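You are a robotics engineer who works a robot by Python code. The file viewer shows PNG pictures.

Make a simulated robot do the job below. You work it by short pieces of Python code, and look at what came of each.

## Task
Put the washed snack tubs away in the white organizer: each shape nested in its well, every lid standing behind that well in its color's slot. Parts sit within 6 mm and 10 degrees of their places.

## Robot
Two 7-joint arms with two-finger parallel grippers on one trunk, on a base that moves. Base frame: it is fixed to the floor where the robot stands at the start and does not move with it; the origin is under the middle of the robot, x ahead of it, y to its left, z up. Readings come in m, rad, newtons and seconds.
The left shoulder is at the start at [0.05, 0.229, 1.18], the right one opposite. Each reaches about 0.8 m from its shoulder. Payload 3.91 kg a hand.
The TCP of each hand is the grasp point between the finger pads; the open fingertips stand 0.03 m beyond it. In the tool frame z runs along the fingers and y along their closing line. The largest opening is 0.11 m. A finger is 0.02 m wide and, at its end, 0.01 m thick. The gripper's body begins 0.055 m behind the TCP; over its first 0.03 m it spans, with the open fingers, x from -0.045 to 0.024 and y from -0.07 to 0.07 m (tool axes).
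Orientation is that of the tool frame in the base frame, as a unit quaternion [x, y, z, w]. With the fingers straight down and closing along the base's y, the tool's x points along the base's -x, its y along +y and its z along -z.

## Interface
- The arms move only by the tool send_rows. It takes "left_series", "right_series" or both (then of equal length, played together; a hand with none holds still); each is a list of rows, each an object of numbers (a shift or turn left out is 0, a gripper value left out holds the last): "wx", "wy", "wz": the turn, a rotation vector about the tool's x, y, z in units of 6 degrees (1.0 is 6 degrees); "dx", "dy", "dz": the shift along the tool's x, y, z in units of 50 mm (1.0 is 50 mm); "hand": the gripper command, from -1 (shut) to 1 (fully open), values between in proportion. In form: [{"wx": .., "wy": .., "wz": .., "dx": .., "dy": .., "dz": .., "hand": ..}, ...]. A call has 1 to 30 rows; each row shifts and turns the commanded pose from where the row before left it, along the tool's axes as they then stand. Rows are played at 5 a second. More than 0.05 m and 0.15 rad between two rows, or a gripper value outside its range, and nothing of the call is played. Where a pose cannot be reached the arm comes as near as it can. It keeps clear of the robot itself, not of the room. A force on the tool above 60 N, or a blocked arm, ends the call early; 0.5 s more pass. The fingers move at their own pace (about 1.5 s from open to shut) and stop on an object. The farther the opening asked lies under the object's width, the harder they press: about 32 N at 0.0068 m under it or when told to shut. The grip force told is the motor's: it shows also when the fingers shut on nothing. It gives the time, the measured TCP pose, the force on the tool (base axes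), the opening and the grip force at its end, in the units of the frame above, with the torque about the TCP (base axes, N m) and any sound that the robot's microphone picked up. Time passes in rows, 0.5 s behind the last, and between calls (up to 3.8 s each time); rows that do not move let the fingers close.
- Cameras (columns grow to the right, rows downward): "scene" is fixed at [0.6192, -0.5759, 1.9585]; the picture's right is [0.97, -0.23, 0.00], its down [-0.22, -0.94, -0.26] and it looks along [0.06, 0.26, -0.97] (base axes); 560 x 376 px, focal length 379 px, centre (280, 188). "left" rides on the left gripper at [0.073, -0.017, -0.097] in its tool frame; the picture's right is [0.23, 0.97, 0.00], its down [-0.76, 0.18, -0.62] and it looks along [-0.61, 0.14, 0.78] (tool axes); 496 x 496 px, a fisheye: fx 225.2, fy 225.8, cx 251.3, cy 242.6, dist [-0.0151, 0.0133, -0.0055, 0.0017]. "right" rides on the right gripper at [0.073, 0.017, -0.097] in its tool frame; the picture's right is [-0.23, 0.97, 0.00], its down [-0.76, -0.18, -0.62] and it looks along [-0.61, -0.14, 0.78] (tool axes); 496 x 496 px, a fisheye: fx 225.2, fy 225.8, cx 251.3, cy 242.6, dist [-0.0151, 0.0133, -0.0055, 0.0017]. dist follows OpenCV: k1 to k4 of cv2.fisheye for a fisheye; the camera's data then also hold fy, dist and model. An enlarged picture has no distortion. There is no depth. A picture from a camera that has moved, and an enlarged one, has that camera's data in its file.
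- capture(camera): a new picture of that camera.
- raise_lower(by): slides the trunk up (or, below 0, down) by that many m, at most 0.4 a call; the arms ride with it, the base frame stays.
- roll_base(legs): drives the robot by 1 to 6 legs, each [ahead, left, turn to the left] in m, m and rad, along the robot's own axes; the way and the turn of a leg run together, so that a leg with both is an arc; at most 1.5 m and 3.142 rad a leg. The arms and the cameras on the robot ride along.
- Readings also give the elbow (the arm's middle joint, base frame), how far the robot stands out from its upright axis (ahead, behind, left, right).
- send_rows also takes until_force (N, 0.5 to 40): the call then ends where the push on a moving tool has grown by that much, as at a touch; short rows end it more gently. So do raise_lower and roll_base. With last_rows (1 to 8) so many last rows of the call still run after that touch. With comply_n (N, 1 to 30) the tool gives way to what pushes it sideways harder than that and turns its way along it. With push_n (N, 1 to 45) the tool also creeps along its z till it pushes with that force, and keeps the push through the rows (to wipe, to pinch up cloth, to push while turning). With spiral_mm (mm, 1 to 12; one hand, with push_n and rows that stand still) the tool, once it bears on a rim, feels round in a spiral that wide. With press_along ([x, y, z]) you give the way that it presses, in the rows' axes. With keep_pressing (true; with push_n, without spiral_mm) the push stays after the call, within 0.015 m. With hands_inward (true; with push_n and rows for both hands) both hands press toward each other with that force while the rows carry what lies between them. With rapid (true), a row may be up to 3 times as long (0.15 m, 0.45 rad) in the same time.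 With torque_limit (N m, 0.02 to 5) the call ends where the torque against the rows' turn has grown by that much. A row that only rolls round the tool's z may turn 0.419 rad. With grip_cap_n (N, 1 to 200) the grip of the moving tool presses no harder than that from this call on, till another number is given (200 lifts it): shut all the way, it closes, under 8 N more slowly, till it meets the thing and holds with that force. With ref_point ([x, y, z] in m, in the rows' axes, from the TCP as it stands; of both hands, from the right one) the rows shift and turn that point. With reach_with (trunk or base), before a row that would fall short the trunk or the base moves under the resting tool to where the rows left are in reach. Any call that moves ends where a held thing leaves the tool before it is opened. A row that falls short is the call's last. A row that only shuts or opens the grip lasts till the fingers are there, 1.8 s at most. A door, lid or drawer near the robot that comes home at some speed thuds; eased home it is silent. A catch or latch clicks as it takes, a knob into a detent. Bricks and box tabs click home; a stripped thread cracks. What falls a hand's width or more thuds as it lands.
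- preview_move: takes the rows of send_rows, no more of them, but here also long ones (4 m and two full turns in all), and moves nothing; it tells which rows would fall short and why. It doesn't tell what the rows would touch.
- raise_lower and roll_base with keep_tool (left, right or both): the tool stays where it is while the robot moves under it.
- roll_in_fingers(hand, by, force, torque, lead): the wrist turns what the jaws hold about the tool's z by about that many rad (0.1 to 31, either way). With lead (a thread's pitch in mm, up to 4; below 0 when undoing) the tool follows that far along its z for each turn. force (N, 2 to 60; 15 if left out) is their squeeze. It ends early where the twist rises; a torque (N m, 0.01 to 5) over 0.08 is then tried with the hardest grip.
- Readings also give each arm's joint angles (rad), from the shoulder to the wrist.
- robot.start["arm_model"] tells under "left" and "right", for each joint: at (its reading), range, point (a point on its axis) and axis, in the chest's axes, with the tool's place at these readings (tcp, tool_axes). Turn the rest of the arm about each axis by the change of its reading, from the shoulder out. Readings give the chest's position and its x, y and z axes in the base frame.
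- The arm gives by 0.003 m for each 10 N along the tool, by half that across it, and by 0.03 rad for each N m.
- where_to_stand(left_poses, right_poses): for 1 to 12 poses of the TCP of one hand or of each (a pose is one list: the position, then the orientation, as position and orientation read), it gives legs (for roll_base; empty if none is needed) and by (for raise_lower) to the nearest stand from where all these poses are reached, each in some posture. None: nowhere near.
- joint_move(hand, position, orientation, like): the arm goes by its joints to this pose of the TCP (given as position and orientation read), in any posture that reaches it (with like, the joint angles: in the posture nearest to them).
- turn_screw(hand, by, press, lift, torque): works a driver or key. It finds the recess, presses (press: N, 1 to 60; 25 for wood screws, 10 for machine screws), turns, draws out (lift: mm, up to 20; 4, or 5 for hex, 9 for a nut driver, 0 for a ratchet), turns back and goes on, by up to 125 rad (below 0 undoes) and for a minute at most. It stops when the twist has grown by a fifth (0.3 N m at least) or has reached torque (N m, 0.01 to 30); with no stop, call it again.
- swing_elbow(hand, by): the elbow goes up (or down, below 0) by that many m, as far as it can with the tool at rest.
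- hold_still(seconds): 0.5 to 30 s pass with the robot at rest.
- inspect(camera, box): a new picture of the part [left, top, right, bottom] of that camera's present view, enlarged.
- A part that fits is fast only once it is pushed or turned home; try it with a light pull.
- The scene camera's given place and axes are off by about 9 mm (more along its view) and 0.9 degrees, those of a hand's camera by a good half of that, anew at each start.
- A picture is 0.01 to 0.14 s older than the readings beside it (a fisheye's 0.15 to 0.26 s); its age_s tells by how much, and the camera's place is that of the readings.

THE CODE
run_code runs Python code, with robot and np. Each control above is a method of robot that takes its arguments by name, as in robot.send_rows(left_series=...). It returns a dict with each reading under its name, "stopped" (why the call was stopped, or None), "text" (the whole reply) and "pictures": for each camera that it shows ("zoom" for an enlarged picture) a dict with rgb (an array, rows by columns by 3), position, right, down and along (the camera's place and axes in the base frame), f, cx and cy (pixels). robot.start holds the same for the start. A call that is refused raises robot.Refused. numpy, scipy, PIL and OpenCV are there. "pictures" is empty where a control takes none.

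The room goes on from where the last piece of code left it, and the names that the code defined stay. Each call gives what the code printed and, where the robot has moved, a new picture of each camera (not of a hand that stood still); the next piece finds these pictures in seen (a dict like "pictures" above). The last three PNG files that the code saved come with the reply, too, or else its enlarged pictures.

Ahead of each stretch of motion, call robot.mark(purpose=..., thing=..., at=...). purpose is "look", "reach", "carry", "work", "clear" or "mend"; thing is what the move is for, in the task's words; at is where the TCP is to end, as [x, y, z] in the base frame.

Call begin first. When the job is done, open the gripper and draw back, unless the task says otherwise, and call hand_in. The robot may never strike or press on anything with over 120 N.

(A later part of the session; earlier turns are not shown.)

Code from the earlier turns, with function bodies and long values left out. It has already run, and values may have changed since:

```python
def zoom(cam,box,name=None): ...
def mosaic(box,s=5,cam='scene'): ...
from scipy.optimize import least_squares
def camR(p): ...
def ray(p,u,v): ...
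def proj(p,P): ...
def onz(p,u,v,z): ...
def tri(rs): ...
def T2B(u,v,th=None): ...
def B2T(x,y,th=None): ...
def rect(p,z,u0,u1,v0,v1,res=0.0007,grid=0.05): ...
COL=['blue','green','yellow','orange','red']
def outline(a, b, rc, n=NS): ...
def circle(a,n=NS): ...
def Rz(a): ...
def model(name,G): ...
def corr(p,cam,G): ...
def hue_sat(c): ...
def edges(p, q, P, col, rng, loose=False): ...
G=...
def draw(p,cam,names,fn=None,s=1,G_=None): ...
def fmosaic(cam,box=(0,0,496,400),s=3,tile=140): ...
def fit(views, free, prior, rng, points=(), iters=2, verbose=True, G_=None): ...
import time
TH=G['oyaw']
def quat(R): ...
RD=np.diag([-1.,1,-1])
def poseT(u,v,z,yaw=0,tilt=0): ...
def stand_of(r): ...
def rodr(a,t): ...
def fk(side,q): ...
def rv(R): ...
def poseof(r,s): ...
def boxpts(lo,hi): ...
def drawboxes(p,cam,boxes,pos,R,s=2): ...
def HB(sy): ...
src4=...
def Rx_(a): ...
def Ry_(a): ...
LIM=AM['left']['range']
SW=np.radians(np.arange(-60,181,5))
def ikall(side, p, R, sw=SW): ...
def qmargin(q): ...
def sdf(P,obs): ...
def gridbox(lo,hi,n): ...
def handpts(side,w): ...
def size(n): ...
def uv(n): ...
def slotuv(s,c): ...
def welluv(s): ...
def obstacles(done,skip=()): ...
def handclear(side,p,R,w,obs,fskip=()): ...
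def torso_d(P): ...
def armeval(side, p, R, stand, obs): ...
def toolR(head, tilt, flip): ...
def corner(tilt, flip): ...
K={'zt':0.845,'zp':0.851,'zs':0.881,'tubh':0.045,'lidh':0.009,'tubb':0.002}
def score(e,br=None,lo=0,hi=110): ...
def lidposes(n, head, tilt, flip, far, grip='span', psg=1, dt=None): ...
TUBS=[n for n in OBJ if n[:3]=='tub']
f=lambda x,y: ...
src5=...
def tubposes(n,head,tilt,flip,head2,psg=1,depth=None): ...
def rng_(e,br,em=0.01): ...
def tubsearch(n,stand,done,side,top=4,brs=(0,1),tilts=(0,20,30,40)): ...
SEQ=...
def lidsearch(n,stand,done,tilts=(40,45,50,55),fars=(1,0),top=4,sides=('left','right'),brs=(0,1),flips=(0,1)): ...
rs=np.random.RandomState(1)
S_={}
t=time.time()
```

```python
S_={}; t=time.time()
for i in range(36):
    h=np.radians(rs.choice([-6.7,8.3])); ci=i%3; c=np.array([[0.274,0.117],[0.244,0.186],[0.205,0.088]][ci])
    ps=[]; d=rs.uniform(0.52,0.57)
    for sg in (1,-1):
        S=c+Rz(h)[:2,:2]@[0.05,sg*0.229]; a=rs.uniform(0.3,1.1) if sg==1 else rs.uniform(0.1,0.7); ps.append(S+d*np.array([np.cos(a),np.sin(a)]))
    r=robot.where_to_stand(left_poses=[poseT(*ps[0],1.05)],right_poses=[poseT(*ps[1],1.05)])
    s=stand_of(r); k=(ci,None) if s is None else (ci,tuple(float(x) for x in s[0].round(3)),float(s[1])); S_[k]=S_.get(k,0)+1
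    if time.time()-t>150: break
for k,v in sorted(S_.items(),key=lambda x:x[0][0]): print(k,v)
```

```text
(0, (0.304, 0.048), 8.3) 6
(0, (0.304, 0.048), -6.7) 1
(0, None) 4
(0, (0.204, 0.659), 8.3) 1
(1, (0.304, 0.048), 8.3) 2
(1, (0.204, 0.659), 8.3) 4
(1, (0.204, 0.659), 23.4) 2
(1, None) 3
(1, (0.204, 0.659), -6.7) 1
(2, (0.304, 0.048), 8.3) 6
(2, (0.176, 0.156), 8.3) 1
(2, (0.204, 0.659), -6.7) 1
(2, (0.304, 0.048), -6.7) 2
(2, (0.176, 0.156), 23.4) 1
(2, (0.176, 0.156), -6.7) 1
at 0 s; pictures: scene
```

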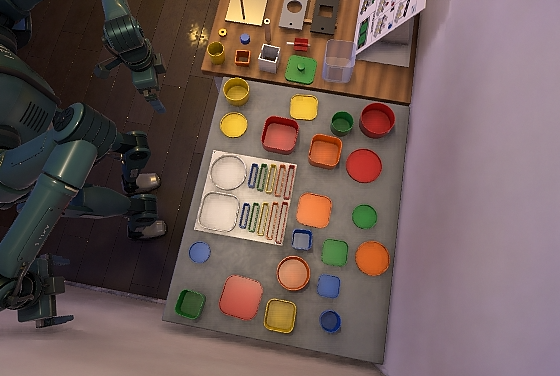

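```python
src4=src4.replace(".reshape(len(E),-1)-0.05).min(1)",".reshape(len(E),-1)-np.array([.058,.05,.047,.045,.045,.047,.055,.055,.058])).min(1)")
exec(src4); open('lib4.py','w').write(src4)
LSEQ=['lid_r_blue','lid_s_blue','lid_s_green','lid_r_green','lid_r_red','lid_r_orange','lid_s_red','lid_s_orange','lid_r_yellow','lid_s_yellow']
for stand in [(0.295,0.09,np.radians(-6),1.21)]:
  done=set(TUBS)
  for n in LSEQ:
        print(n)
        for side in ('left','right'):
          for fl,tl in ((0,(45,)),(1,(45,50,55))):
            for o in lidsearch(n,stand,done,top=3,sides=(side,),brs=(0,),flips=(fl,),tilts=tl): print('   ',*o)
        done.add(n)
```

```text
lid_r_blue
    46.2 right 45 flip 0 1 near 45 br 0 (15, 85) (10, 135) 130 129 0.051 0.011
    44.7 right 45 flip 0 1 near 30 br 0 (20, 85) (10, 135) 136 129 0.051 0.011
    37.7 right 45 flip 0 1 near 60 br 0 (20, 75) (10, 135) 124 129 0.033 0.011
    51.2 right 50 flip 1 1 near 45 br 0 (15, 90) (5, 140) 127 129 0.032 0.028
    51.2 right 55 flip 1 1 near 45 br 0 (15, 90) (5, 145) 125 128 0.024 0.036
    46.2 right 45 flip 1 1 near 45 br 0 (15, 85) (10, 135) 130 129 0.04 0.02
lid_s_blue
    25.0 right 45 flip 0 1 far 0 br 0 (-5, 130) (90, 135) 77 71 0.025 0.035
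    35.0 right 55 flip 1 1 far 0 br 0 (40, 130) (80, 135) 80 82 0.024 0.055
    30.0 right 50 flip 1 1 far 0 br 0 (40, 130) (85, 135) 79 77 0.032 0.045
    25.0 right 45 flip 1 1 far 0 br 0 (40, 130) (90, 135) 77 71 0.04 0.036
lid_s_green
    35.0 right 55 flip 1 1 far 1 br 0 (20, 130) (80, 135) 82 74 0.024 0.064
    25.0 right 50 flip 1 1 far 1 br 0 (25, 130) (90, 135) 81 68 0.032 0.057
    21.6 right 45 flip 1 1 near 1 br 0 (25, 130) (-5, 65) 79 136 0.04 0.008
lid_r_green
    44.4 left 45 flip 0 1 far -30 br 0 (10, 135) (70, 130) 23 49 0.02 0.035
    39.7 left 45 flip 0 1 near -30 br 0 (10, 135) (65, 130) 23 115 0.02 0.011
    54.9 left 55 flip 1 1 far -15 br 0 (15, 135) (60, 135) 32 63 0.018 0.054
    54.4 left 55 flip 1 1 far -30 br 0 (30, 135) (60, 135) 37 63 0.024 0.054
    53.7 left 55 flip 1 1 far -45 br 0 (-10, 120) (60, 135) 29 63 0.024 0.054
    49.7 right 45 flip 0 1 near 30 br 0 (-25, 135) (5, 135) 38 125 0.016 0.011
    48.1 right 45 flip 0 1 near -15 br 0 (5, 135) (5, 135) 34 125 0.019 0.011
    48.1 right 45 flip 0 1 near 15 br 0 (-15, 135) (5, 135) 44 125 0.016 0.011
    51.2 right 55 flip 1 1 near 45 br 0 (-60, 100) (5, 140) 26 124 0.024 0.029
    48.1 right 50 flip 1 1 near -15 br 0 (0, 135) (5, 140) 38 125 0.026 0.017
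    48.1 right 50 flip 1 1 near 15 br 0 (40, 135) (5, 140) 48 125 0.026 0.017
lid_r_red
    52.7 left 45 flip 0 1 near 60 br 0 (10, 135) (5, 135) 31 97 0.019 0.011
    51.2 left 45 flip 0 1 near -45 br 0 (-60, 120) (5, 135) 44 97 0.026 0.011
    51.2 left 45 flip 0 1 near 45 br 0 (-5, 135) (5, 135) 52 97 0.026 0.011
    55.5 left 50 flip 1 -1 near -90 br 0 (-60, 105) (55, 140) 34 115 0.034 0.023
    55.5 left 55 flip 1 -1 near -90 br 0 (-60, 100) (55, 140) 29 113 0.025 0.03
    54.1 left 50 flip 1 -1 near -75 br 0 (-40, 110) (55, 140) 55 115 0.034 0.023
    52.7 right 45 flip 0 1 near 60 br 0 (15, 120) (0, 130) 30 119 0.026 0.011
    51.2 right 45 flip 0 1 near 45 br 0 (20, 135) (0, 130) 36 119 0.026 0.011
    49.7 right 45 flip 0 1 near 30 br 0 (40, 115) (0, 130) 33 119 0.026 0.011
    52.7 right 45 flip 1 1 near 60 br 0 (15, 120) (0, 130) 30 119 0.041 0.014
    52.7 right 50 flip 1 1 near 60 br 0 (5, 110) (0, 135) 34 118 0.034 0.023
    52.7 right 55 flip 1 1 near 60 br 0 (0, 105) (-5, 135) 36 116 0.025 0.03
lid_r_orange
    46.5 right 45 flip 0 1 near 0 br 0 (-60, 135) (0, 135) 23 118 0.025 0.014
    48.1 right 50 flip 1 1 near -15 br 0 (-40, 135) (0, 140) 25 117 0.032 0.018
    48.1 right 50 flip 1 1 near 15 br 0 (-60, 130) (0, 140) 25 117 0.032 0.018
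    48.1 right 55 flip 1 1 near -15 br 0 (-35, 135) (0, 140) 31 116 0.024 0.026
lid_s_red
    17.1 right 45 flip 0 1 near -6 br 0 (0, 60) (20, 60) 126 125 0.026 0.017
    -0.0 right 45 flip 0 -1 near 174 br 0 (110, 110) (0, 130) 45 121 0.026 0.017
    -34.0 right 45 flip 0 -1 near -96 br 0 (-10, 0) (0, 130) 110 121 0.01 0.017
    26.0 right 45 flip 1 1 near -96 br 0 (85, 130) (-5, 60) 84 125 0.041 0.02
    20.0 right 55 flip 1 1 far -6 br 0 (40, 65) (95, 140) 125 34 0.025 0.041
    16.0 right 50 flip 1 1 near -96 br 0 (95, 130) (-5, 60) 82 124 0.034 0.032
lid_s_orange
    55.6 left 45 flip 0 1 near -92 br 0 (-15, 115) (25, 100) 55 84 0.012 0.021
    55.6 left 45 flip 1 1 near -92 br 0 (-15, 115) (25, 100) 55 84 0.012 0.013
    55.6 left 50 flip 1 1 near -92 br 0 (-15, 110) (25, 105) 55 84 0.013 0.027
    55.6 left 55 flip 1 1 near -92 br 0 (-20, 100) (30, 110) 54 82 0.012 0.034
    55.4 right 50 flip 1 1 near 88 br 0 (-10, 110) (0, 125) 50 127 0.008 0.027
lid_r_yellow
    39.9 left 45 flip 0 1 near 165 br 0 (75, 130) (5, 135) 102 112 0.025 0.014
    34.4 left 45 flip 0 1 near 150 br 0 (80, 130) (5, 135) 101 112 0.013 0.014
    30.0 left 45 flip 0 1 near -180 br 0 (85, 130) (5, 135) 104 112 0.025 0.014
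    39.9 left 50 flip 1 1 near 165 br 0 (75, 130) (5, 140) 97 112 0.027 0.012
    34.9 left 55 flip 1 1 near 165 br 0 (80, 130) (5, 145) 93 112 0.02 0.026
    30.0 left 50 flip 1 1 near -180 br 0 (85, 130) (5, 140) 100 112 0.032 0.012
    59.9 right 45 flip 0 1 near 165 br 0 (35, 125) (0, 135) 72 122 0.025 0.014
    59.4 right 45 flip 0 1 near 150 br 0 (35, 120) (0, 135) 82 122 0.011 0.014
    55.0 right 45 flip 0 1 near -180 br 0 (50, 105) (0, 135) 62 122 0.025 0.014
    59.9 right 50 flip 1 1 near 165 br 0 (35, 120) (0, 140) 67 121 0.027 0.012
    59.9 right 55 flip 1 1 near 165 br 0 (35, 115) (0, 140) 62 120 0.02 0.026
    59.4 right 50 flip 1 1 near 150 br 0 (35, 115) (0, 140) 78 121 0.011 0.012
lid_s_yellow
    15.0 left 45 flip 0 1 near 186 br 0 (100, 135) (25, 95) 43 87 0.02 0.022
    12.1 left 45 flip 0 1 near 6 br 0 (90, 120) (25, 95) 126 87 0.025 0.022
    -4.0 left 45 flip 0 1 near 96 br 0 (100, 100) (25, 95) 82 87 0.02 0.022
    15.0 left 45 flip 1 1 near 186 br 0 (100, 135) (25, 95) 43 87 0.02 0.007
    12.1 left 45 flip 1 1 near 6 br 0 (90, 120) (25, 95) 126 87 0.035 0.007
    11.0 left 45 flip 1 1 near 96 br 0 (100, 135) (25, 95) 82 87 0.02 0.007
    36.0 right 45 flip 0 1 near 96 br 0 (30, 115) (5, 70) 48 133 0.02 0.022
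    36.0 right 45 flip 1 1 near 96 br 0 (30, 115) (-5, 70) 48 133 0.02 0.007
at 0 s; pictures: none, as the robot has not moved
```

```python
src6=r'''
ST={'r':robot.start}; LOG=[]
def upd(r):
    if 'left_position' in r: ST['r']=r
    return r
def cur(side):
    p,R=poseof(ST['r'],side); return Rz(-TH)@p,Rz(-TH)@R
def toB(p): return (Rz(TH)@np.asarray(p,float))
def chest():
    r=ST['r']; return Rz(-TH)@np.array(r['chest position']),Rz(-TH)@np.array(r['chest axes']).T
def qnow(side): return np.array(ST['r'][side+'_joint angles'])
def expR(v):
    a=np.linalg.norm(v); return np.eye(3) if a<1e-12 else rodr(v/a,a)
def sm(x): x=np.clip(x,0,1); return x*x*(3-2*x)
def dense(pts,Rs,blend=0.06,span=(0,1),n=400):
    # polyline with rounded corners; Rs: list of orientations passed evenly over span (fraction of the way)
    pts=[np.array(p,float) for p in pts]; out=[pts[0]]
    bl=blend if hasattr(blend,'__len__') else [blend]*(len(pts)-2)
    for i in range(1,len(pts)-1):
        a,b,c=pts[i-1],pts[i],pts[i+1]; la,lc=np.linalg.norm(b-a),np.linalg.norm(c-b)
        ra=min(bl[i-1],la*(0.8 if i==1 else 0.5)); rc=min(bl[i-1],lc*(0.8 if i==len(pts)-2 else 0.5))
        A=b+(a-b)*ra/max(la,1e-9); C=b+(c-b)*rc/max(lc,1e-9); t=np.linspace(0,1,25)[:,None]
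        out+=list((1-t)**2*A+2*t*(1-t)*b+t*t*C)
    out.append(pts[-1]); out=np.array(out); L=np.r_[0,np.cumsum(np.linalg.norm(np.diff(out,axis=0),axis=1)+1e-9)]
    s=np.linspace(0,1,n); P=np.c_[[np.interp(s*L[-1],L,out[:,k]) for k in range(3)]].T
    x=np.clip((s-span[0])/(span[1]-span[0]),0,1); f=0.5*x+0.5*sm(x)
    vs=[rv(Rs[i].T@Rs[i+1]) for i in range(len(Rs)-1)]; A=np.r_[0,np.cumsum([np.linalg.norm(v)+1e-9 for v in vs])]
    RR=[]
    for y in f*A[-1]:
        i=min(np.searchsorted(A,y,side='right')-1,len(vs)-1); RR.append(Rs[i]@expR(vs[i]*(y-A[i])/(A[i+1]-A[i])))
    return P,np.array(RR)
def timed(P,RR,v=0.042,w=0.135,v0=0.012,v1=0.010,acc=0.012):
    dp=np.linalg.norm(np.diff(P,axis=0),axis=1); da=np.array([np.linalg.norm(rv(RR[i].T@RR[i+1])) for i in range(len(P)-1)])
    d=np.maximum(dp,da*v/w)+1e-12; L=np.r_[0,np.cumsum(d)]; m=(L[1:]+L[:-1])/2
    sp=np.minimum(v,np.minimum(np.sqrt((v0/2)**2+2*acc*m),np.sqrt((v1/2)**2+2*acc*(L[-1]-m))))
    T=np.r_[0,np.cumsum(d/sp)]; N=int(np.ceil(T[-1])); x=np.interp(np.arange(N+1)/N*T[-1],T,np.arange(len(P)))
    out=[]
    for y in x:
        i=min(int(y),len(P)-2); f=y-i; out.append((P[i]*(1-f)+P[i+1]*f,RR[i]@expR(rv(RR[i].T@RR[i+1])*f)))
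    return out
def hcmd(w): return float(np.clip(w/0.055-1,-1,1))
def mkrows(poses,hand=None):
    rows=[]
    for i in range(1,len(poses)):
        (p0,R0),(p1,R1)=poses[i-1],poses[i]; d=R0.T@(p1-p0)/0.05; w=rv(R0.T@R1)/np.radians(6)
        row=dict(zip(('dx','dy','dz','wx','wy','wz'),[round(float(x),5) for x in np.r_[d,w]]))
        if hand and (i-1) in hand: row['hand']=hcmd(hand[i-1])
        rows.append(row)
    return rows
def swivel(side,q):
    p,R,pts,ax=fk(side,q); S,E,W=pts[1],pts[3],pts[5]; n=(W-S)/np.linalg.norm(W-S)
    dn=np.array([0,0,-1.]); dn=dn-n*(dn@n); dn/=np.linalg.norm(dn); ou=np.cross(n,dn)*(1 if side=='left' else -1)
    return np.degrees(np.arctan2((E-S)@ou,(E-S)@dn))
def simik(side,poses,q0=None,ch=None,sub=4):
    c,Rc=ch or chest(); q=np.array(qnow(side) if q0 is None else q0,float); out=[(q.copy(),0)]
    for i in range(1,len(poses)):
        for k in range(1,sub+1):
            f=k/sub; pt=Rc.T@(poses[i-1][0]*(1-f)+poses[i][0]*f-c); Rt=Rc.T@poses[i-1][1]@expR(rv(poses[i-1][1].T@poses[i][1])*f)
            for it in range(3):
                p,R,pts,ax=fk(side,q); J=np.vstack([np.cross(ax,p-pts).T,0.3*ax.T]); e=np.r_[pt-p,0.3*rv(Rt@R.T)]
                Wt=np.ones(7)
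                for _ in range(3):
                    dq=Wt*(J.T@np.linalg.solve((J*Wt)@J.T+1e-4*np.eye(6),e))
                    bad=((q+dq>LIM[:,1]-0.03)&(dq>0))|((q+dq<LIM[:,0]+0.03)&(dq<0))
                    if not (bad&(Wt>0)).any(): break
                    Wt[bad]=0
                q=q+dq
        out.append((q.copy(),np.linalg.norm(e)))
    return out
def armclear(side,q,obs,ch=None):
    c,Rc=ch or chest(); p,R,pts,ax=fk(side,q); S,E,W=pts[1],pts[3],pts[5]; t=np.linspace(0,1,6)[:,None]
    P=np.vstack([E*(1-t)+W*t,(S*(1-t)+E*t)[3:]]); d=sdf(P@Rc.T+c,obs)-np.array([.058,.05,.047,.045,.045,.047,.055,.055,.058])[:,None]
    return d.min(),obs[d.min(0).argmin()][0],(torso_d(P)-0.045).min()
def bodypts(side,q,ch=None):
    c,Rc=ch or chest(); p,R,pts,ax=fk(side,q); S,E,W=pts[1],pts[3],pts[5]; t=np.linspace(0,1,7)[:,None]
    f,b=handpts(side,0.11)
    P=np.vstack([np.c_[E*(1-t)+W*t,np.full(7,0.052)],np.c_[S*(1-t)+E*t,np.full(7,0.058)],np.c_[b[:,:3]@R.T+p,b[:,3]],np.c_[f@R.T+p,np.zeros(len(f))]])
    P[:,:3]=P[:,:3]@Rc.T+c; return P
def check(side,poses,w,obs,held=None,fskip=(),q0=None,ch=None,qo=None,show=True):
    qs=simik(side,poses,q0,ch); o='left' if side=='right' else 'right'; PO=bodypts(o,qnow(o) if qo is None else qo,ch); rec=[]
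    for i,((p,R),(q,e)) in enumerate(zip(poses,qs)):
        h=handclear(side,p,R,w,obs,fskip); a=armclear(side,q,obs,ch); P=bodypts(side,q,ch)
        oa=(np.linalg.norm(P[:,None,:3]-PO[None,:,:3],axis=2)-P[:,None,3]-PO[None,:,3]).min()
        hd=(9,'')
        if held is not None: d=sdf(held@R.T+p,obs); hd=(d.min(),obs[d.min(0).argmin()][0])
        rec.append((h,a,oa,hd,qmargin(q).min(),qmargin(q).argmin()+1,e,swivel(side,q)))
    def mn(f,g):
        i=int(np.argmin([f(r) for r in rec])); return '%.3f %s@%d'%(f(rec[i]),g(rec[i]),i)
    if show:
        print(side,len(poses)-1,'rows | body',mn(lambda r:r[0][0],lambda r:r[0][1]),'| fing',mn(lambda r:r[0][2],lambda r:r[0][3]),'| arm',mn(lambda r:r[1][0],lambda r:r[1][1]),'| torso',mn(lambda r:r[1][2],lambda r:''),'| other',mn(lambda r:r[2],lambda r:''),'| jm',mn(lambda r:r[4],lambda r:'q%d'%r[5]),'| err %.3f'%max(r[6] for r in rec))
        if held is not None: print('   held',' '.join('%.0f'%(1000*r[3][0]) for r in rec))
        print('   swivel',[int(r[7]) for r in rec[::3]],int(rec[-1][7]),'q_end',qs[-1][0].round(2))
    return qs[-1][0],rec
def report(r,sides=('left','right')):
    upd(r); print('t',r['time_s'],'stopped:',r['stopped'],'chest',chest()[0],[l for l in r['text'].split('\n') if l.split(':')[0] not in robot.start and not l.startswith(('left_','right_'))])
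    for s in sides:
        p,R=cur(s); print(' ',s,'p',p,'F',r[s+'_wrist_force'],'open',r[s+'_opening'],'grip',r[s+'_gripper_force'],'q',qnow(s),'sw %.0f'%swivel(s,qnow(s)),'elbow',Rz(-TH)@r[s+'_elbow'])
def send(plans,hands=None,**kw):
    # plans: side->poses; hands: side->{row:opening}
    hands=hands or {}; rows={s:mkrows(p,hands.get(s)) for s,p in plans.items()}; n=max(len(r) for r in rows.values())
    for s in rows: rows[s]+=[{'dz':0.0} for _ in range(n-len(rows[s]))]
    q0={s:qnow(s) for s in plans}; ch=chest()
    for a in range(0,n,30):
        r=robot.send_rows(**{s+'_series':x[a:a+30] for s,x in rows.items()},**kw)
        if r['stopped']: break
    report(r,plans.keys())
    for s,p in plans.items():
        pc,Rc=cur(s); print('   off',s,(pc-p[-1][0])*1000,'mm',np.degrees(rv(Rc@p[-1][1].T)).round(2),'deg'); LOG.append((s,p,q0[s],ch,qnow(s),chest()))
    return r
def preview(plans):
    rows={s:mkrows(p) for s,p in plans.items()}; n=max(len(r) for r in rows.values())
    if n>30:
        k=int(np.ceil(n/30)); rows={s:mkrows(p[:-1:k]+[p[-1]]) for s,p in plans.items()}; n=max(len(r) for r in rows.values())
    for s in rows: rows[s]+=[{'dz':0.0} for _ in range(n-len(rows[s]))]
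    t=robot.preview_move(**{s+'_series':x for s,x in rows.items()})['text']; print('  preview:',t); return t
def mark(purpose,thing,p): robot.mark(purpose=purpose,thing=thing,at=[round(float(x),4) for x in toB(p)])
'''
exec(src6); open('lib6.py','w').write(src6)
DONE=set()
c0,Rc0=chest(); print(c0)
p,R=cur('right')
# where the right hand should wait, in chest axes: over the yellow square tub once the robot stands at the table
standB=(0.295,0.10,np.radians(-6),1.27)
RcB=Rz(standB[2]); cB=np.array([standB[0],standB[1],standB[3]])
pw=RcB.T@(np.array([0.76,-0.28,1.06])-cB); Rw=RcB.T@toolR(0,0,0); print('wait pose in chest',pw)
q,E,W,S=ikall('right',pw,Rw,np.radians([20,35,50])); print(q[:,0],E)
for mid in ([0.36,-0.36,-0.09],[0.42,-0.33,-0.12]):
    poses=timed(*dense([p,Rc0@mid+c0],[R,R]))
    qe,_=check('right',poses,0.11,obstacles(DONE)); preview({'right':poses})
    for f in np.linspace(0,1,6):
        qq=qe*(1-f)+q[1,0]*f; pp,RR_,pts,_=fk('right',qq); print('     ',pp,pts[3],'v',(Rc0@pp+c0)[1].round(3))
```

```text
[ 0.0008 -0.0003  1.1793]
wait pose in chest [ 0.5022 -0.3293 -0.21  ]
[[ 0.7471  0.3907 -0.0936  1.5512  0.4593 -2.2614 -0.0022]
 [ 0.787   0.5674 -0.3022  1.5512  0.7572 -2.1548  0.1876]
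 [ 0.8803  0.7317 -0.5491  1.5512  1.0084 -2.011   0.3229]] [[ 0.2599 -0.3453 -0.1973]
 [ 0.2509 -0.3906 -0.1733]
 [ 0.2441 -0.4283 -0.1382]]
right 9 rows | body -0.000 wallR@0 | fing 0.005 wallR@0 | arm 0.026 wallR@0 | torso 0.090 @4 | other 0.003 @5 | jm 0.040 q2@4 | err 0.054
   swivel [-106, -100, -76, -77] -77 q_end [ 1.56 -0.36  1.22  1.92  1.45  1.95  1.55]
  preview: every row is in reach
      [ 0.3624 -0.4121 -0.089 ] [ 0.3471 -0.1381  0.0026] v -0.235
      [ 0.312  -0.5946  0.0562] [ 0.3558 -0.1914 -0.0396] v -0.423
      [ 0.3632 -0.5572  0.2866] [ 0.3491 -0.2443 -0.0826] v -0.368
      [ 0.539  -0.3618  0.301 ] [ 0.3279 -0.2957 -0.1219] v -0.119
      [ 0.6318 -0.2552  0.0361] [ 0.2942 -0.3448 -0.1533] v 0.015
      [ 0.5022 -0.3293 -0.21  ] [ 0.2508 -0.3906 -0.1734] v -0.104
right 10 rows | body -0.000 wallR@0 | fing 0.005 wallR@0 | arm 0.026 wallR@0 | torso 0.095 @4 | other 0.005 @5 | jm 0.039 q2@4 | err 0.069
   swivel [-106, -99, -74, -72] -72 q_end [ 1.45 -0.36  1.2   1.66  1.65  1.97  1.87]
  preview: every row is in reach
      [ 0.4436 -0.3924 -0.1214] [ 0.3455 -0.1374 -0.0288] v -0.185
      [ 0.4208 -0.5921  0.0206] [ 0.3513 -0.1908 -0.0654] v -0.378
      [ 0.459  -0.5615  0.2447] [ 0.3432 -0.2438 -0.1016] v -0.334
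      [ 0.5876 -0.3623  0.2576] [ 0.3225 -0.2954 -0.1337] v -0.101
      [ 0.6392 -0.2541  0.0102] [ 0.2909 -0.3446 -0.1586] v 0.019
      [ 0.5022 -0.3293 -0.21  ] [ 0.2508 -0.3906 -0.1734] v -0.104
at 0 s; pictures: scene
```

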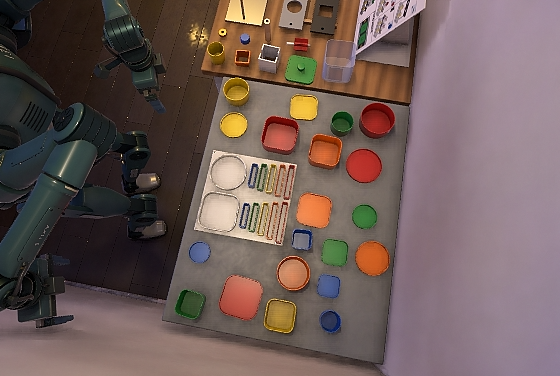

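```python
from scipy.optimize import minimize
from scipy.interpolate import CubicSpline
pw=RcB.T@(np.array([0.775,-0.27,1.04])-cB); Rw=RcB.T@toolR(0,np.radians(25),0)
q,E,W,S=ikall('right',pw,Rw,np.radians([30])); qT=q[0,0]; print(pw,qT)
q0=qnow('right'); PO=bodypts('left',qnow('left')); obs=obstacles(DONE)
ts=np.linspace(0,1,5); tt=np.linspace(0,1,25)
def qpath(x,tt=tt): return CubicSpline(ts,np.vstack([q0,x.reshape(3,7),qT]),bc_type='natural')(tt)
f_,b_=handpts('right',0.11); HP=np.vstack([b_[-4:],np.c_[gridbox((-.024,-.07,-.11),(.024,.07,.03),(2,2,3)),np.zeros(12)]])
def resid(x):
    Q=qpath(x); F=[fk('right',q) for q in Q]; P=np.array([f[0] for f in F]); r=[np.diff(Q,axis=0).ravel()*1.0,np.diff(P,axis=0).ravel()*6]
    r.append(np.array([rv(F[i][1].T@F[i+1][1]) for i in range(len(F)-1)]).ravel()*1.5)
    r.append(np.minimum(qmargin(Q)-0.25,0).ravel()*3)
    for i,(p,R,pts,ax) in enumerate(F):
        B=np.vstack([np.c_[HP[:,:3]@R.T+p,HP[:,3]],np.r_[pts[3],0.058],np.r_[(pts[3]+pts[5])/2,0.05]]); T=B[:,:3]@Rc0.T+c0
        r.append(np.minimum(T[:,1]-B[:,3]+0.445-min(0.08,0.018*i),0)*30*(i>0))
        r.append([min((np.linalg.norm(T[:,None]-PO[None,:14,:3],axis=2)-B[:,3:]-PO[None,:14,3]).min()-0.06,0)*20])
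        r.append(np.minimum(torso_d(B[:,:3])-B[:,3]-0.03,0)*20); r.append(np.minimum(T[:,2]-B[:,3]-0.93,0)*20)
    return np.concatenate(r)
x0=np.array([q0+(qT-q0)*t for t in ts[1:-1]]).ravel()
s=least_squares(resid,x0,max_nfev=40); Q=qpath(s.x,np.linspace(0,1,200)); F=[fk('right',q) for q in Q]
P=np.array([Rc0@f[0]+c0 for f in F]); RR=np.array([Rc0@f[1] for f in F]); pc,Rc_=cur('right'); P+=(pc-P[0]); RR=np.array([Rc_@RR[0].T@R for R in RR])
for i in range(0,200,22): print(Q[i].round(2),P[i],RR[i][:,2].round(2))
poses0=timed(P,RR,w=0.125); qe,rec=check('right',poses0,0.11,obs); preview({'right':poses0})
print([round(r[0][0],3) for r in rec])
```

```text
[ 0.516  -0.3178 -0.23  ] [ 0.4929  0.5305 -0.1095  1.8359  0.5937 -1.791   0.1465]
[ 2.03 -0.08  1.27  2.25  1.01  1.53  0.91] [ 0.3288 -0.3713  1.1304] [-0. -0. -1.]
[ 1.64 -0.17  1.06  2.17  0.5   1.73  0.85] [ 0.2696 -0.3236  1.186 ] [-0.65 -0.07 -0.76]
[ 1.28 -0.17  0.83  2.07  0.1   1.78  0.74] [ 0.2686 -0.2724  1.2591] [-0.96 -0.11 -0.26]
[ 0.98  0.01  0.56  1.95 -0.1   1.54  0.56] [ 0.319  -0.2349  1.338 ] [-0.94 -0.11  0.32]
[ 0.78  0.3   0.29  1.86 -0.1   1.03  0.37] [ 0.424  -0.1773  1.4067] [-0.54  0.09  0.84]
[0.72 0.56 0.05 1.89 0.05 0.36 0.25] [ 0.5378 -0.1102  1.4196] [0.09 0.34 0.94]
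[ 0.75  0.7  -0.11  2.    0.26 -0.34  0.23] [ 0.6044 -0.0575  1.373 ] [0.6  0.5  0.63]
[ 0.75  0.72 -0.19  2.06  0.44 -0.95  0.23] [ 0.6358 -0.0368  1.264 ] [0.85 0.51 0.08]
[ 0.65  0.66 -0.18  1.99  0.54 -1.4   0.2 ] [ 0.6455 -0.0544  1.1141] [ 0.79  0.38 -0.49]
[ 0.5   0.54 -0.11  1.84  0.59 -1.77  0.15] [ 0.6033 -0.0858  0.9573] [ 0.39  0.21 -0.9 ]
right 50 rows | body -0.000 wallR@0 | fing 0.005 wallR@0 | arm 0.026 wallR@0 | torso 0.059 @41 | other 0.003 @13 | jm 0.030 q2@16 | err 0.056
   swivel [-106, -100, -90, -81, -73, -67, -63, -60, -56, -51, -47, -45, -41, -40, 8, 7, 7] 7 q_end [ 0.5   0.24  0.15  1.83 -2.83  1.93  2.97]
  preview: every row is in reach
[np.float64(-0.0), np.float64(0.002), np.float64(0.007), np.float64(0.014), np.float64(0.023), np.float64(0.032), np.float64(0.042), np.float64(0.052), np.float64(0.063), np.float64(0.074), np.float64(0.085), np.float64(0.095), np.float64(0.106), np.float64(0.116), np.float64(0.125), np.float64(0.131), np.float64(0.137), np.float64(0.143), np.float64(0.149), np.float64(0.156), np.float64(0.164), np.float64(0.172), np.float64(0.178), np.float64(0.185), np.float64(0.192), np.float64(0.199), np.float64(0.207), np.float64(0.211), np.float64(0.215), np.float64(0.219), np.float64(0.224), np.float64(0.229), np.float64(0.233), np.float64(0.238), np.float64(0.242), np.float64(0.246), np.float64(0.25), np.float64(0.254), np.float64(0.257), np.float64(0.259), np.float64(0.261), np.float64(0.249), np.float64(0.233), np.float64(0.217), np.float64(0.2), np.float64(0.184), np.float64(0.169), np.float64(0.154), np.float64(0.142), np.float64(0.131), np.float64(0.126)]
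at 0 s; pictures: scene
```

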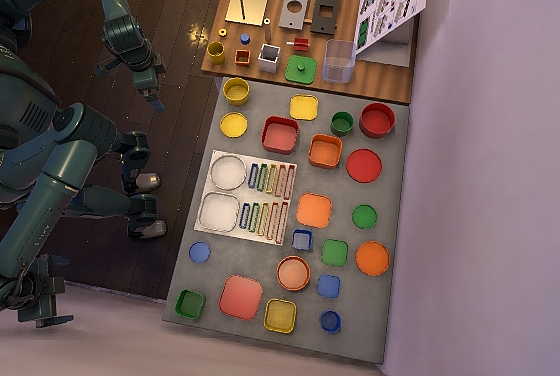

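```python
def both(side,pose,stand,obs,dz):
    e=armeval(side,*pose,stand,obs); e2=armeval(side,pose[0]+[0,0,dz],pose[1],stand,obs)
    if e is None or e2 is None: return None
    return dict(q=e['q'],env=np.minimum(e['env'],e2['env']),tor=np.minimum(e['tor'],e2['tor']),jm=np.minimum(e['jm'],e2['jm']))
def tubsearch(n,stand,done,side,top=4,brs=(0,1),tilts=(0,15,25,35),flips=(0,1)):
    k,s,c=n.split('_'); obs=obstacles(done,[n,'well_'+s]); out=[]
    heads=np.radians(np.arange(-180,180,30)) if s=='r' else G[n+'.yaw']-TH+np.radians([0,90,-90,180])
    heads2=np.radians(np.arange(-180,180,30)) if s=='r' else np.radians([0,90,-90,180])
    for tilt in tilts:
      for flip in (flips if tilt else (0,)):
        for psg in ((1,-1) if c=='red' else (1,)):
            pls=[]
            for h2 in heads2:
                _,pl,w=tubposes(n,0,np.radians(tilt),flip,h2,psg); hc=handclear(side,*pl,w,obs); e2=both(side,pl,stand,obs,0.055)
                if hc[0]>0.004 and hc[2]>-0.002 and e2 is not None: pls.append((h2,hc,e2))
            for head in heads:
                pk,_,w=tubposes(n,head,np.radians(tilt),flip,0,psg); e1=both(side,pk,stand,obs,0.07)
                if e1 is None: continue
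                h1=handclear(side,*pk,w,obs)
                if h1[0]<0.01 or h1[2]<0.004: continue
                for h2,hc,e2 in pls:
                    for br in brs:
                        r1,r2=rng_(e1,br),rng_(e2,br)
                        if r1 is None or r2 is None: continue
                        lo,hi=(10,70) if side=='right' else (40,110)
                        wd=min(min(r1[1],hi)-max(r1[0],lo),min(r2[1],hi)-max(r2[0],lo))
                        dh=abs((np.degrees(h2-head)+180)%360-180)
                        out.append((round(min(wd,50)-dh*0.1-tilt*0.5,1),side,'tilt',tilt,'flip',flip,psg,int(round(np.degrees(head))),int(round(np.degrees(h2))),'br',br,r1,r2,round(np.degrees(e1['q'][0,0,3])),round(np.degrees(e2['q'][0,0,3])),round(h1[0],3),round(h1[2],3)))
    out.sort(key=lambda x:-x[0]); return out[:top]
done=set()
for n,side in SEQ:
    print(n)
    for o in tubsearch(n,standB,done,side,5,(1,) if side=='left' else (0,)): print('   ',*o)
    done.add(n)
```

```text
tub_s_red
    44.8 left tilt 0 flip 0 1 -2 0 br 1 (65, 125) (50, 120) 106 92 0.091 0.018
    44.8 left tilt 0 flip 0 -1 178 180 br 1 (65, 125) (50, 120) 106 92 0.097 0.018
    40.8 left tilt 0 flip 0 1 -92 0 br 1 (50, 130) (50, 120) 91 92 0.061 0.021
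    40.8 left tilt 0 flip 0 -1 88 180 br 1 (50, 130) (50, 120) 91 92 0.061 0.021
    37.3 left tilt 15 flip 0 -1 178 180 br 1 (65, 130) (45, 125) 94 84 0.075 0.021
tub_s_orange
    44.7 left tilt 0 flip 0 1 -3 0 br 1 (35, 135) (50, 95) 63 82 0.076 0.012
    44.7 left tilt 0 flip 0 1 87 90 br 1 (35, 135) (50, 95) 63 82 0.085 0.028
    44.7 left tilt 0 flip 0 1 177 180 br 1 (35, 135) (50, 95) 63 82 0.076 0.012
    42.2 left tilt 15 flip 0 1 177 180 br 1 (50, 135) (45, 100) 38 74 0.067 0.013
    42.2 left tilt 15 flip 1 1 -93 -90 br 1 (15, 135) (20, 120) 67 94 0.068 0.027
tub_s_yellow
    10.0 right tilt 0 flip 0 1 0 0 br 0 (25, 130) (60, 75) 57 130 0.029 0.012
    10.0 right tilt 0 flip 0 1 -90 -90 br 0 (25, 130) (60, 75) 57 130 0.047 0.028
    1.0 right tilt 0 flip 0 1 0 90 br 0 (25, 130) (60, 75) 57 130 0.029 0.012
    1.0 right tilt 0 flip 0 1 0 -90 br 0 (25, 130) (60, 75) 57 130 0.029 0.012
    1.0 right tilt 0 flip 0 1 -90 0 br 0 (25, 130) (60, 75) 57 130 0.047 0.028
tub_r_red
    42.5 left tilt 15 flip 1 1 0 0 br 1 (25, 135) (60, 135) 24 120 0.018 0.021
    42.5 left tilt 15 flip 1 -1 -30 -30 br 1 (20, 135) (45, 120) 38 110 0.054 0.021
    39.5 left tilt 15 flip 0 1 30 0 br 1 (35, 135) (60, 135) 40 120 0.023 0.021
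    39.5 left tilt 15 flip 1 1 0 -30 br 1 (25, 135) (40, 135) 24 120 0.018 0.021
    39.5 left tilt 15 flip 1 1 30 0 br 1 (35, 135) (60, 135) 40 120 0.023 0.021
tub_r_orange
    32.5 right tilt 25 flip 0 1 90 90 br 0 (25, 130) (25, 125) 53 126 0.065 0.027
    32.5 right tilt 35 flip 0 1 90 90 br 0 (20, 125) (15, 120) 44 125 0.044 0.027
    32.5 right tilt 35 flip 1 1 90 90 br 0 (20, 125) (15, 90) 44 125 0.044 0.027
    29.5 right tilt 25 flip 0 1 60 90 br 0 (5, 75) (25, 125) 71 126 0.086 0.033
    29.5 right tilt 35 flip 0 1 60 90 br 0 (-5, 65) (15, 120) 70 125 0.06 0.032
tub_r_yellow
    32.5 left tilt 25 flip 0 1 -150 -150 br 1 (65, 110) (40, 140) 126 104 0.019 0.028
    32.5 left tilt 25 flip 1 1 -150 -150 br 1 (65, 110) (40, 140) 126 104 0.019 0.028
    29.5 left tilt 25 flip 0 1 -150 -180 br 1 (65, 110) (55, 140) 126 94 0.019 0.028
    29.5 left tilt 25 flip 0 1 -150 -120 br 1 (65, 110) (35, 135) 126 114 0.019 0.028
    29.5 left tilt 25 flip 1 1 -150 -180 br 1 (65, 110) (55, 140) 126 94 0.019 0.028
tub_s_green
    -2.2 right tilt 15 flip 0 1 -7 90 br 0 (35, 65) (45, 60) 120 130 0.012 0.025
    -2.2 right tilt 35 flip 0 1 -7 90 br 0 (10, 80) (30, 55) 124 124 0.016 0.026
    -2.2 right tilt 35 flip 1 1 -7 90 br 0 (10, 35) (30, 55) 124 124 0.016 0.026
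    -7.2 right tilt 25 flip 0 1 -7 90 br 0 (15, 75) (40, 55) 123 128 0.014 0.026
    -12.2 right tilt 25 flip 1 1 -7 90 br 0 (15, 25) (40, 55) 123 128 0.014 0.026
tub_r_green
    50.0 left tilt 0 flip 0 1 -180 -180 br 1 (30, 135) (60, 140) 59 110 0.077 0.036
    50.0 left tilt 0 flip 0 1 -150 -150 br 1 (30, 135) (60, 140) 59 110 0.075 0.036
    50.0 left tilt 0 flip 0 1 -60 -60 br 1 (30, 135) (60, 140) 59 110 0.071 0.036
    50.0 left tilt 0 flip 0 1 0 0 br 1 (30, 135) (60, 140) 59 110 0.077 0.036
    50.0 left tilt 0 flip 0 1 30 30 br 1 (30, 135) (60, 140) 59 110 0.075 0.036
tub_s_blue
    9.6 right tilt 0 flip 0 1 4 0 br 0 (35, 135) (60, 75) 66 130 0.09 0.027
    9.6 right tilt 0 flip 0 1 94 90 br 0 (35, 135) (60, 75) 66 130 0.085 0.011
    9.6 right tilt 0 flip 0 1 -86 -90 br 0 (35, 135) (60, 75) 66 130 0.085 0.011
    9.6 right tilt 0 flip 0 1 184 180 br 0 (35, 135) (60, 75) 66 130 0.09 0.027
    7.1 right tilt 15 flip 0 1 94 90 br 0 (25, 135) (45, 60) 62 130 0.081 0.011
tub_r_blue
    23.5 right tilt 35 flip 0 1 0 90 br 0 (-60, 135) (15, 120) 47 126 0.039 0.029
    20.5 right tilt 35 flip 0 1 -30 90 br 0 (-60, 135) (15, 120) 49 126 0.06 0.034
    20.5 right tilt 35 flip 1 1 -30 90 br 0 (0, 135) (15, 85) 49 126 0.06 0.034
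    18.5 right tilt 25 flip 0 1 0 90 br 0 (-60, 135) (30, 125) 31 127 0.039 0.029
    17.5 right tilt 35 flip 0 1 -60 90 br 0 (-60, 135) (15, 120) 26 126 0.076 0.034
at 0 s; pictures: none, as the robot has not moved
```

```python
pr,Rr=cur('right'); pl,Rl=cur('left')
tr=Rc0@np.array([0.44,-0.31,-0.13])+c0
PR=timed(*dense([pr,pr+[0.03,0.09,-0.005],tr],[Rr,Rr]))
tl=Rc0@np.array([0.40,0.17,-0.22])+c0; Rtl=Rc0@RcB.T@toolR(np.radians(-2),0,0)
PL=timed(*dense([pl,tl],[Rl,Rtl]))
obs=obstacles(DONE)
ql,_=check('left',PL,0.11,obs); check('right',PR,0.11,obs,qo=ql)
t=preview({'left':PL,'right':PR})
if t=='every row is in reach':
    mark('reach','the snack tubs (hands come to the front, off the wall)',tl)
    r=send({'left':PL,'right':PR})
    print(r['text'])
```

```text
left 9 rows | body 0.129 stuff@9 | fing 0.134 stuff@7 | arm 0.211 stuff@9 | torso 0.144 @0 | other 0.109 @0 | jm 0.253 q6@0 | err 0.000
   swivel [92, 90, 90, 91] 91 q_end [ 1.53  0.82 -1.62  2.03 -1.63  1.51 -1.86]
right 11 rows | body -0.000 wallR@0 | fing 0.005 wallR@0 | arm 0.026 wallR@0 | torso 0.092 @3 | other 0.191 @11 | jm 0.034 q6@5 | err 0.080
   swivel [-106, -99, -75, -72] -69 q_end [ 1.4  -0.35  1.16  1.55  1.74  1.97  2.01]
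  preview: right hand would fall short: row 6, 7, 8, 9, 10, 11 (row 6: joint 2, 6 at its end (1 is at the shoulder); short by 0.041 m and 0.0 rad; another posture of the arm reaches the last pose; with reach_with the robot looks for a place from which the rows are in reach)
at 0 s; pictures: scene
```

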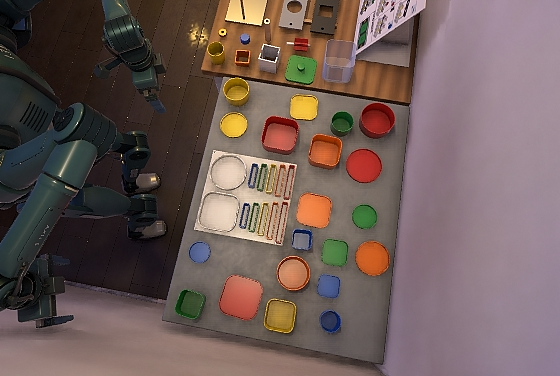

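```python
best=[]
for tg,hd,tl_ in [([0.48,-0.36,-0.13],-20,45),([0.52,-0.34,-0.13],-10,50),([0.46,-0.36,-0.12],-10,35),([0.55,-0.36,-0.13],-20,55)]:
    tr=Rc0@np.array(tg)+c0
    Rt=Rc0@Rz(np.radians(hd))@Ry_(-np.radians(tl_))@Rz(-np.radians(hd))@RD
    PR=timed(*dense([pr,pr+[0.04,0.08,-0.005],tr],[Rr,Rt],span=(0.08,1)))
    qe,rec=check('right',PR,0.11,obs,qo=ql); t=preview({'left':PL,'right':PR}); print(tr,[round(float(r[0][0]),3) for r in rec])
    for f in np.linspace(0,1,6):
        qq=qe*(1-f)+qT*f; pp,RR_,pts,_=fk('right',qq); print('     ',pp,'v',(Rc0@pp+c0)[1].round(3))
    best.append(PR)
```

```text
right 12 rows | body -0.000 wallR@0 | fing 0.005 wallR@0 | arm 0.026 wallR@0 | torso 0.049 @12 | other 0.181 @8 | jm 0.030 q2@5 | err 0.039
   swivel [-106, -101, -74, -40, -36] -36 q_end [ 0.72 -0.37  0.58  2.19  2.65  1.76  2.26]
  preview: right hand would fall short: row 11, 12 (row 11: the arm would meet the robot's body; short by 0.006 m and 0.017 rad; another posture of the arm reaches the last pose; with reach_with the robot looks for a place from which the rows are in reach)
[ 0.584  -0.1411  1.0493] [-0.0, 0.01, 0.029, 0.056, 0.085, 0.109, 0.13, 0.151, 0.172, 0.192, 0.206, 0.197, 0.192]
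      [ 0.48 -0.36 -0.13] v -0.141
      [ 0.467  -0.4802 -0.0019] v -0.257
      [ 0.4651 -0.4244  0.148 ] v -0.206
      [ 0.5268 -0.2648  0.1403] v -0.035
      [ 0.5775 -0.2053 -0.0491] v 0.04
      [ 0.516  -0.3178 -0.2299] v -0.088
right 13 rows | body -0.000 wallR@0 | fing 0.005 wallR@0 | arm 0.026 wallR@0 | torso 0.049 @13 | other 0.186 @8 | jm 0.031 q2@13 | err 0.049
   swivel [-106, -101, -78, -42, -36] -36 q_end [ 0.72 -0.37  0.59  2.1   2.81  1.68  2.37]
  preview: right hand would fall short: row 12, 13 (row 12: the arm would meet the robot's body; short by 0.008 m and 0.017 rad; another posture of the arm reaches the last pose; with reach_with the robot looks for a place from which the rows are in reach)
[ 0.6129 -0.1069  1.0493] [-0.0, 0.01, 0.029, 0.055, 0.084, 0.107, 0.128, 0.148, 0.169, 0.19, 0.211, 0.193, 0.179, 0.173]
      [ 0.52 -0.34 -0.13] v -0.107
      [ 0.506  -0.4686 -0.0101] v -0.231
      [ 0.491  -0.4207  0.1371] v -0.192
      [ 0.5363 -0.2629  0.1307] v -0.03
      [ 0.5773 -0.2035 -0.0549] v 0.041
      [ 0.516  -0.3178 -0.2299] v -0.088
right 11 rows | body -0.000 wallR@0 | fing 0.005 wallR@0 | arm 0.026 wallR@0 | torso 0.067 @11 | other 0.186 @8 | jm 0.035 q6@5 | err 0.049
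   swivel [-106, -101, -77, -45] -41 q_end [ 0.88 -0.35  0.69  2.14  2.56  1.97  2.17]
  preview: every row is in reach
[ 0.5657 -0.149   1.0593] [-0.0, 0.01, 0.031, 0.058, 0.087, 0.11, 0.131, 0.152, 0.173, 0.191, 0.202, 0.208]
      [ 0.4668 -0.3639 -0.1248] v -0.15
      [ 0.4466 -0.5109 -0.0103] v -0.293
      [ 0.4418 -0.4737  0.1582] v -0.261
      [ 0.5196 -0.3044  0.1724] v -0.074
      [ 0.5851 -0.2212 -0.0247] v 0.028
      [ 0.516  -0.3178 -0.2299] v -0.088
right 13 rows | body -0.000 wallR@0 | fing 0.005 wallR@0 | arm 0.026 wallR@0 | torso 0.048 @13 | other 0.185 @7 | jm 0.030 q2@13 | err 0.036
   swivel [-106, -100, -73, -40, -35] -35 q_end [ 0.72 -0.37  0.57  2.    2.73  1.44  2.35]
  preview: right hand would fall short: row 11, 12, 13 (row 11: the arm would meet the robot's body; short by 0.017 m and 0.035 rad; another posture of the arm reaches the last pose; with reach_with the robot looks for a place from which the rows are in reach)
[ 0.6483 -0.1134  1.0493] [-0.0, 0.01, 0.031, 0.06, 0.09, 0.113, 0.134, 0.155, 0.176, 0.197, 0.2, 0.175, 0.162, 0.157]
      [ 0.55 -0.36 -0.13] v -0.113
      [ 0.5279 -0.4634  0.0038] v -0.217
      [ 0.5162 -0.3959  0.1345] v -0.16
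      [ 0.5536 -0.2483  0.1078] v -0.009
      [ 0.5793 -0.2052 -0.0716] v 0.04
      [ 0.516  -0.3178 -0.2299] v -0.088
at 0 s; pictures: scene
```

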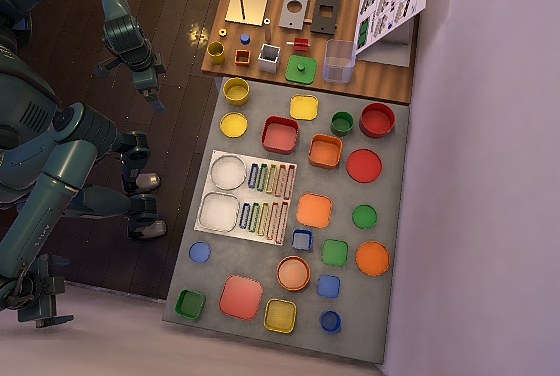

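```python
def lindev(side,qa,qb):
    P=np.array([fk(side,qa*(1-f)+qb*f)[0] for f in np.linspace(0,1,15)]); d=P[-1]-P[0]; t=np.clip((P-P[0])@d/(d@d),0,1)
    return np.linalg.norm(P-P[0]-t[:,None]*d,axis=1).max(),min(P[0,2],P[-1,2])-P[:,2].min()
Ts=[]
for (u_,v_,z_,tl_) in [(0.775,-0.27,1.04,25),(0.79,-0.28,1.02,25),(0.79,-0.28,1.02,0)]:
    pw=RcB.T@(np.array([u_,v_,z_])-cB); Rw=RcB.T@toolR(0,np.radians(tl_),0)
    q,E,W,S=ikall('right',pw,Rw,np.radians([35,60])); Ts+=[(pw,Rw,q[0,0]),(pw,Rw,q[1,0])]; print(q[:,0].round(2))
res=[]
for x in (0.52,0.58,0.64):
  for z in (-0.13,-0.19,-0.24):
    for tl_ in (30,45,60):
      for hd in (-30,0):
        y=(-0.16-0.3956*x)/0.9184; tr=Rc0@np.array([x,y,z])+c0
        Rt=Rc0@Rz(np.radians(hd))@Ry_(-np.radians(tl_))@Rz(-np.radians(hd))@RD
        PR=timed(*dense([pr,pr+[0.04,0.08,-0.005],tr],[Rr,Rt],span=(0.08,1),n=60)); qs=simik('right',PR,sub=2); qe=qs[-1][0]
        res.append(([round(lindev('right',qe,T[2])[0],2) for T in Ts],x,z,tl_,hd,round(qs[-1][1],3),qe.round(2)))
res.sort(key=lambda r:min(r[0]))
for r_ in res[:14]: print(np.array(r_[0]),*r_[1:])
```

```text
[[ 0.5   0.6  -0.17  1.84  0.66 -1.75  0.2 ]
 [ 0.67  0.92 -0.56  1.84  0.93 -1.5   0.45]]
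[[ 0.51  0.59 -0.18  1.74  0.64 -1.68  0.16]
 [ 0.67  0.89 -0.58  1.74  0.91 -1.44  0.4 ]]
[[ 0.8   0.52 -0.35  1.38  0.68 -2.02  0.12]
 [ 0.99  0.75 -0.8   1.38  1.08 -1.8   0.31]]
[0.29 0.35 0.28 0.33 0.33 0.39] 0.52 -0.13 60 -30 0.0 [ 0.64 -0.36  0.59  2.09  2.69  1.33  2.26]
[0.3  0.36 0.28 0.34 0.33 0.4 ] 0.58 -0.13 60 -30 0.0 [ 0.83 -0.34  0.73  1.82  2.65  1.18  2.22]
[0.3  0.37 0.28 0.35 0.32 0.4 ] 0.64 -0.13 60 -30 0.0 [ 1.02 -0.28  0.88  1.52  2.58  1.02  2.2 ]
[0.31 0.37 0.3  0.35 0.34 0.41] 0.52 -0.13 45 -30 0.0 [ 0.85 -0.36  0.67  1.98  2.5   1.58  2.19]
[0.31 0.36 0.3  0.35 0.34 0.41] 0.52 -0.19 60 -30 0.0 [ 0.49 -0.36  0.6   2.05  2.78  1.17  2.31]
[0.3  0.35 0.3  0.35 0.33 0.39] 0.52 -0.24 60 -30 0.0 [ 0.39 -0.37  0.61  1.98  2.83  1.02  2.34]
[0.32 0.38 0.3  0.37 0.34 0.41] 0.58 -0.13 45 -30 0.0 [ 1.04 -0.34  0.84  1.7   2.43  1.39  2.18]
[0.32 0.38 0.3  0.36 0.34 0.41] 0.58 -0.19 60 -30 0.0 [ 0.7  -0.33  0.73  1.78  2.73  1.05  2.25]
[0.32 0.39 0.3  0.37 0.33 0.41] 0.64 -0.13 45 -30 0.0 [ 1.22 -0.26  1.01  1.37  2.33  1.21  2.21]
[0.32 0.39 0.3  0.37 0.34 0.41] 0.64 -0.19 60 -30 0.0 [ 0.91 -0.27  0.88  1.48  2.66  0.9   2.22]
[0.31 0.36 0.31 0.37 0.35 0.4 ] 0.58 -0.24 60 -30 0.0 [ 0.61 -0.33  0.74  1.72  2.79  0.93  2.28]
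[0.32 0.38 0.31 0.38 0.35 0.41] 0.64 -0.24 60 -30 0.0 [ 0.82 -0.26  0.88  1.41  2.71  0.79  2.24]
[0.33 0.39 0.32 0.38 0.36 0.42] 0.52 -0.13 30 -30 0.0 [ 1.07 -0.37  0.81  1.81  2.27  1.73  2.12]
[0.33 0.39 0.32 0.38 0.36 0.43] 0.52 -0.19 45 -30 0.0 [ 0.69 -0.37  0.68  1.96  2.61  1.45  2.25]
at 0 s; pictures: none, as the robot has not moved
```

```python
x,z,tl_,hd=0.53,-0.13,45,-30
y=(-0.16-0.3956*x)/0.9184; tr=Rc0@np.array([x,y,z])+c0
Rt=Rc0@Rz(np.radians(hd))@Ry_(-np.radians(tl_))@Rz(-np.radians(hd))@RD
PR=timed(*dense([pr,pr+[0.04,0.08,-0.005],tr],[Rr,Rt],span=(0.08,1)))
check('right',PR,0.11,obs,qo=ql)
t=preview({'left':PL,'right':PR})
if t=='every row is in reach':
    mark('reach','the snack tubs (hands come to the front, off the wall)',tl)
    r=send({'left':PL,'right':PR})
    print(r['text'])
```

```text
right 13 rows | body -0.000 wallR@0 | fing 0.005 wallR@0 | arm 0.026 wallR@0 | torso 0.065 @12 | other 0.179 @8 | jm 0.030 q2@5 | err 0.012
   swivel [-106, -100, -68, -46, -42] -42 q_end [ 0.89 -0.37  0.71  1.94  2.49  1.54  2.18]
  preview: every row is in reach
t 4.1 stopped: None chest [ 0.0006 -0.0005  1.18  ] ["left joints allow a turn about the tool's z of: [1.047, -4.887]", "right joints allow a turn about the tool's z of: [2.094, 0.0]"]
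  left p [0.3007 0.3153 0.9592] F [-0.1, 0.3, 0.4] open 0.11 grip 0.1 q [ 1.515  0.824 -1.607  2.028 -1.642  1.518 -1.869] sw 91 elbow [0.0785 0.514  1.1652]
  right p [ 0.6482 -0.1601  1.0483] F [0.5, 0.8, 0.8] open 0.1101 grip 0.1 q [ 2.293 -0.346  2.461  1.929  2.135  0.4    1.114] sw -140 elbow [ 0.3122 -0.0137  1.3645]
   off left [-0.1991  1.2208 -0.1   ] mm [ 0.15 -0.05 -0.22] deg
   off right [ 1.3993  0.2902 -1.    ] mm [-0.01 -0.18 -0.37] deg
time_s: 4.1
left_position: [0.4009, 0.1706, 0.9592]
left_orientation: [-0.033, 0.999, 0.001, 0.001]
left_wrist_force: [-0.1, 0.3, 0.4]
left_moment: [-0.02, 0.01, 0.01]
left_opening: 0.11
left_gripper_force: 0.1
left_joint angles: [1.515, 0.824, -1.607, 2.028, -1.642, 1.518, -1.869]
left_elbow: [0.2754, 0.441, 1.1652]
right_position: [0.532, -0.4034, 1.0483]
right_orientation: [0.003, 0.923, -0.193, 0.332]
right_wrist_force: [0.5, 0.8, 0.8]
right_moment: [-0.01, 0.03, -0.03]
right_opening: 0.1101
right_gripper_force: 0.1
right_joint angles: [2.293, -0.346, 2.461, 1.929, 2.135, 0.4, 1.114]
right_elbow: [0.2813, -0.1361, 1.3645]
left joints allow a turn about the tool's z of: [1.047, -4.887]
right joints allow a turn about the tool's z of: [2.094, 0.0]
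trunk travel left (down, up): [-0.4, 0.103]
robot x, y, heading: [-0.0018, -0.0011, 0.001]
stands out: [0.566, 0.295, 0.502, 0.476]
chest position: [0.0004, -0.0007, 1.18]
chest axes: [[1.0, 0.0, 0.0], [0.0, 1.0, 0.0], [0.0, 0.0, 1.0]]
at 4 s; pictures: scene, right, left
```

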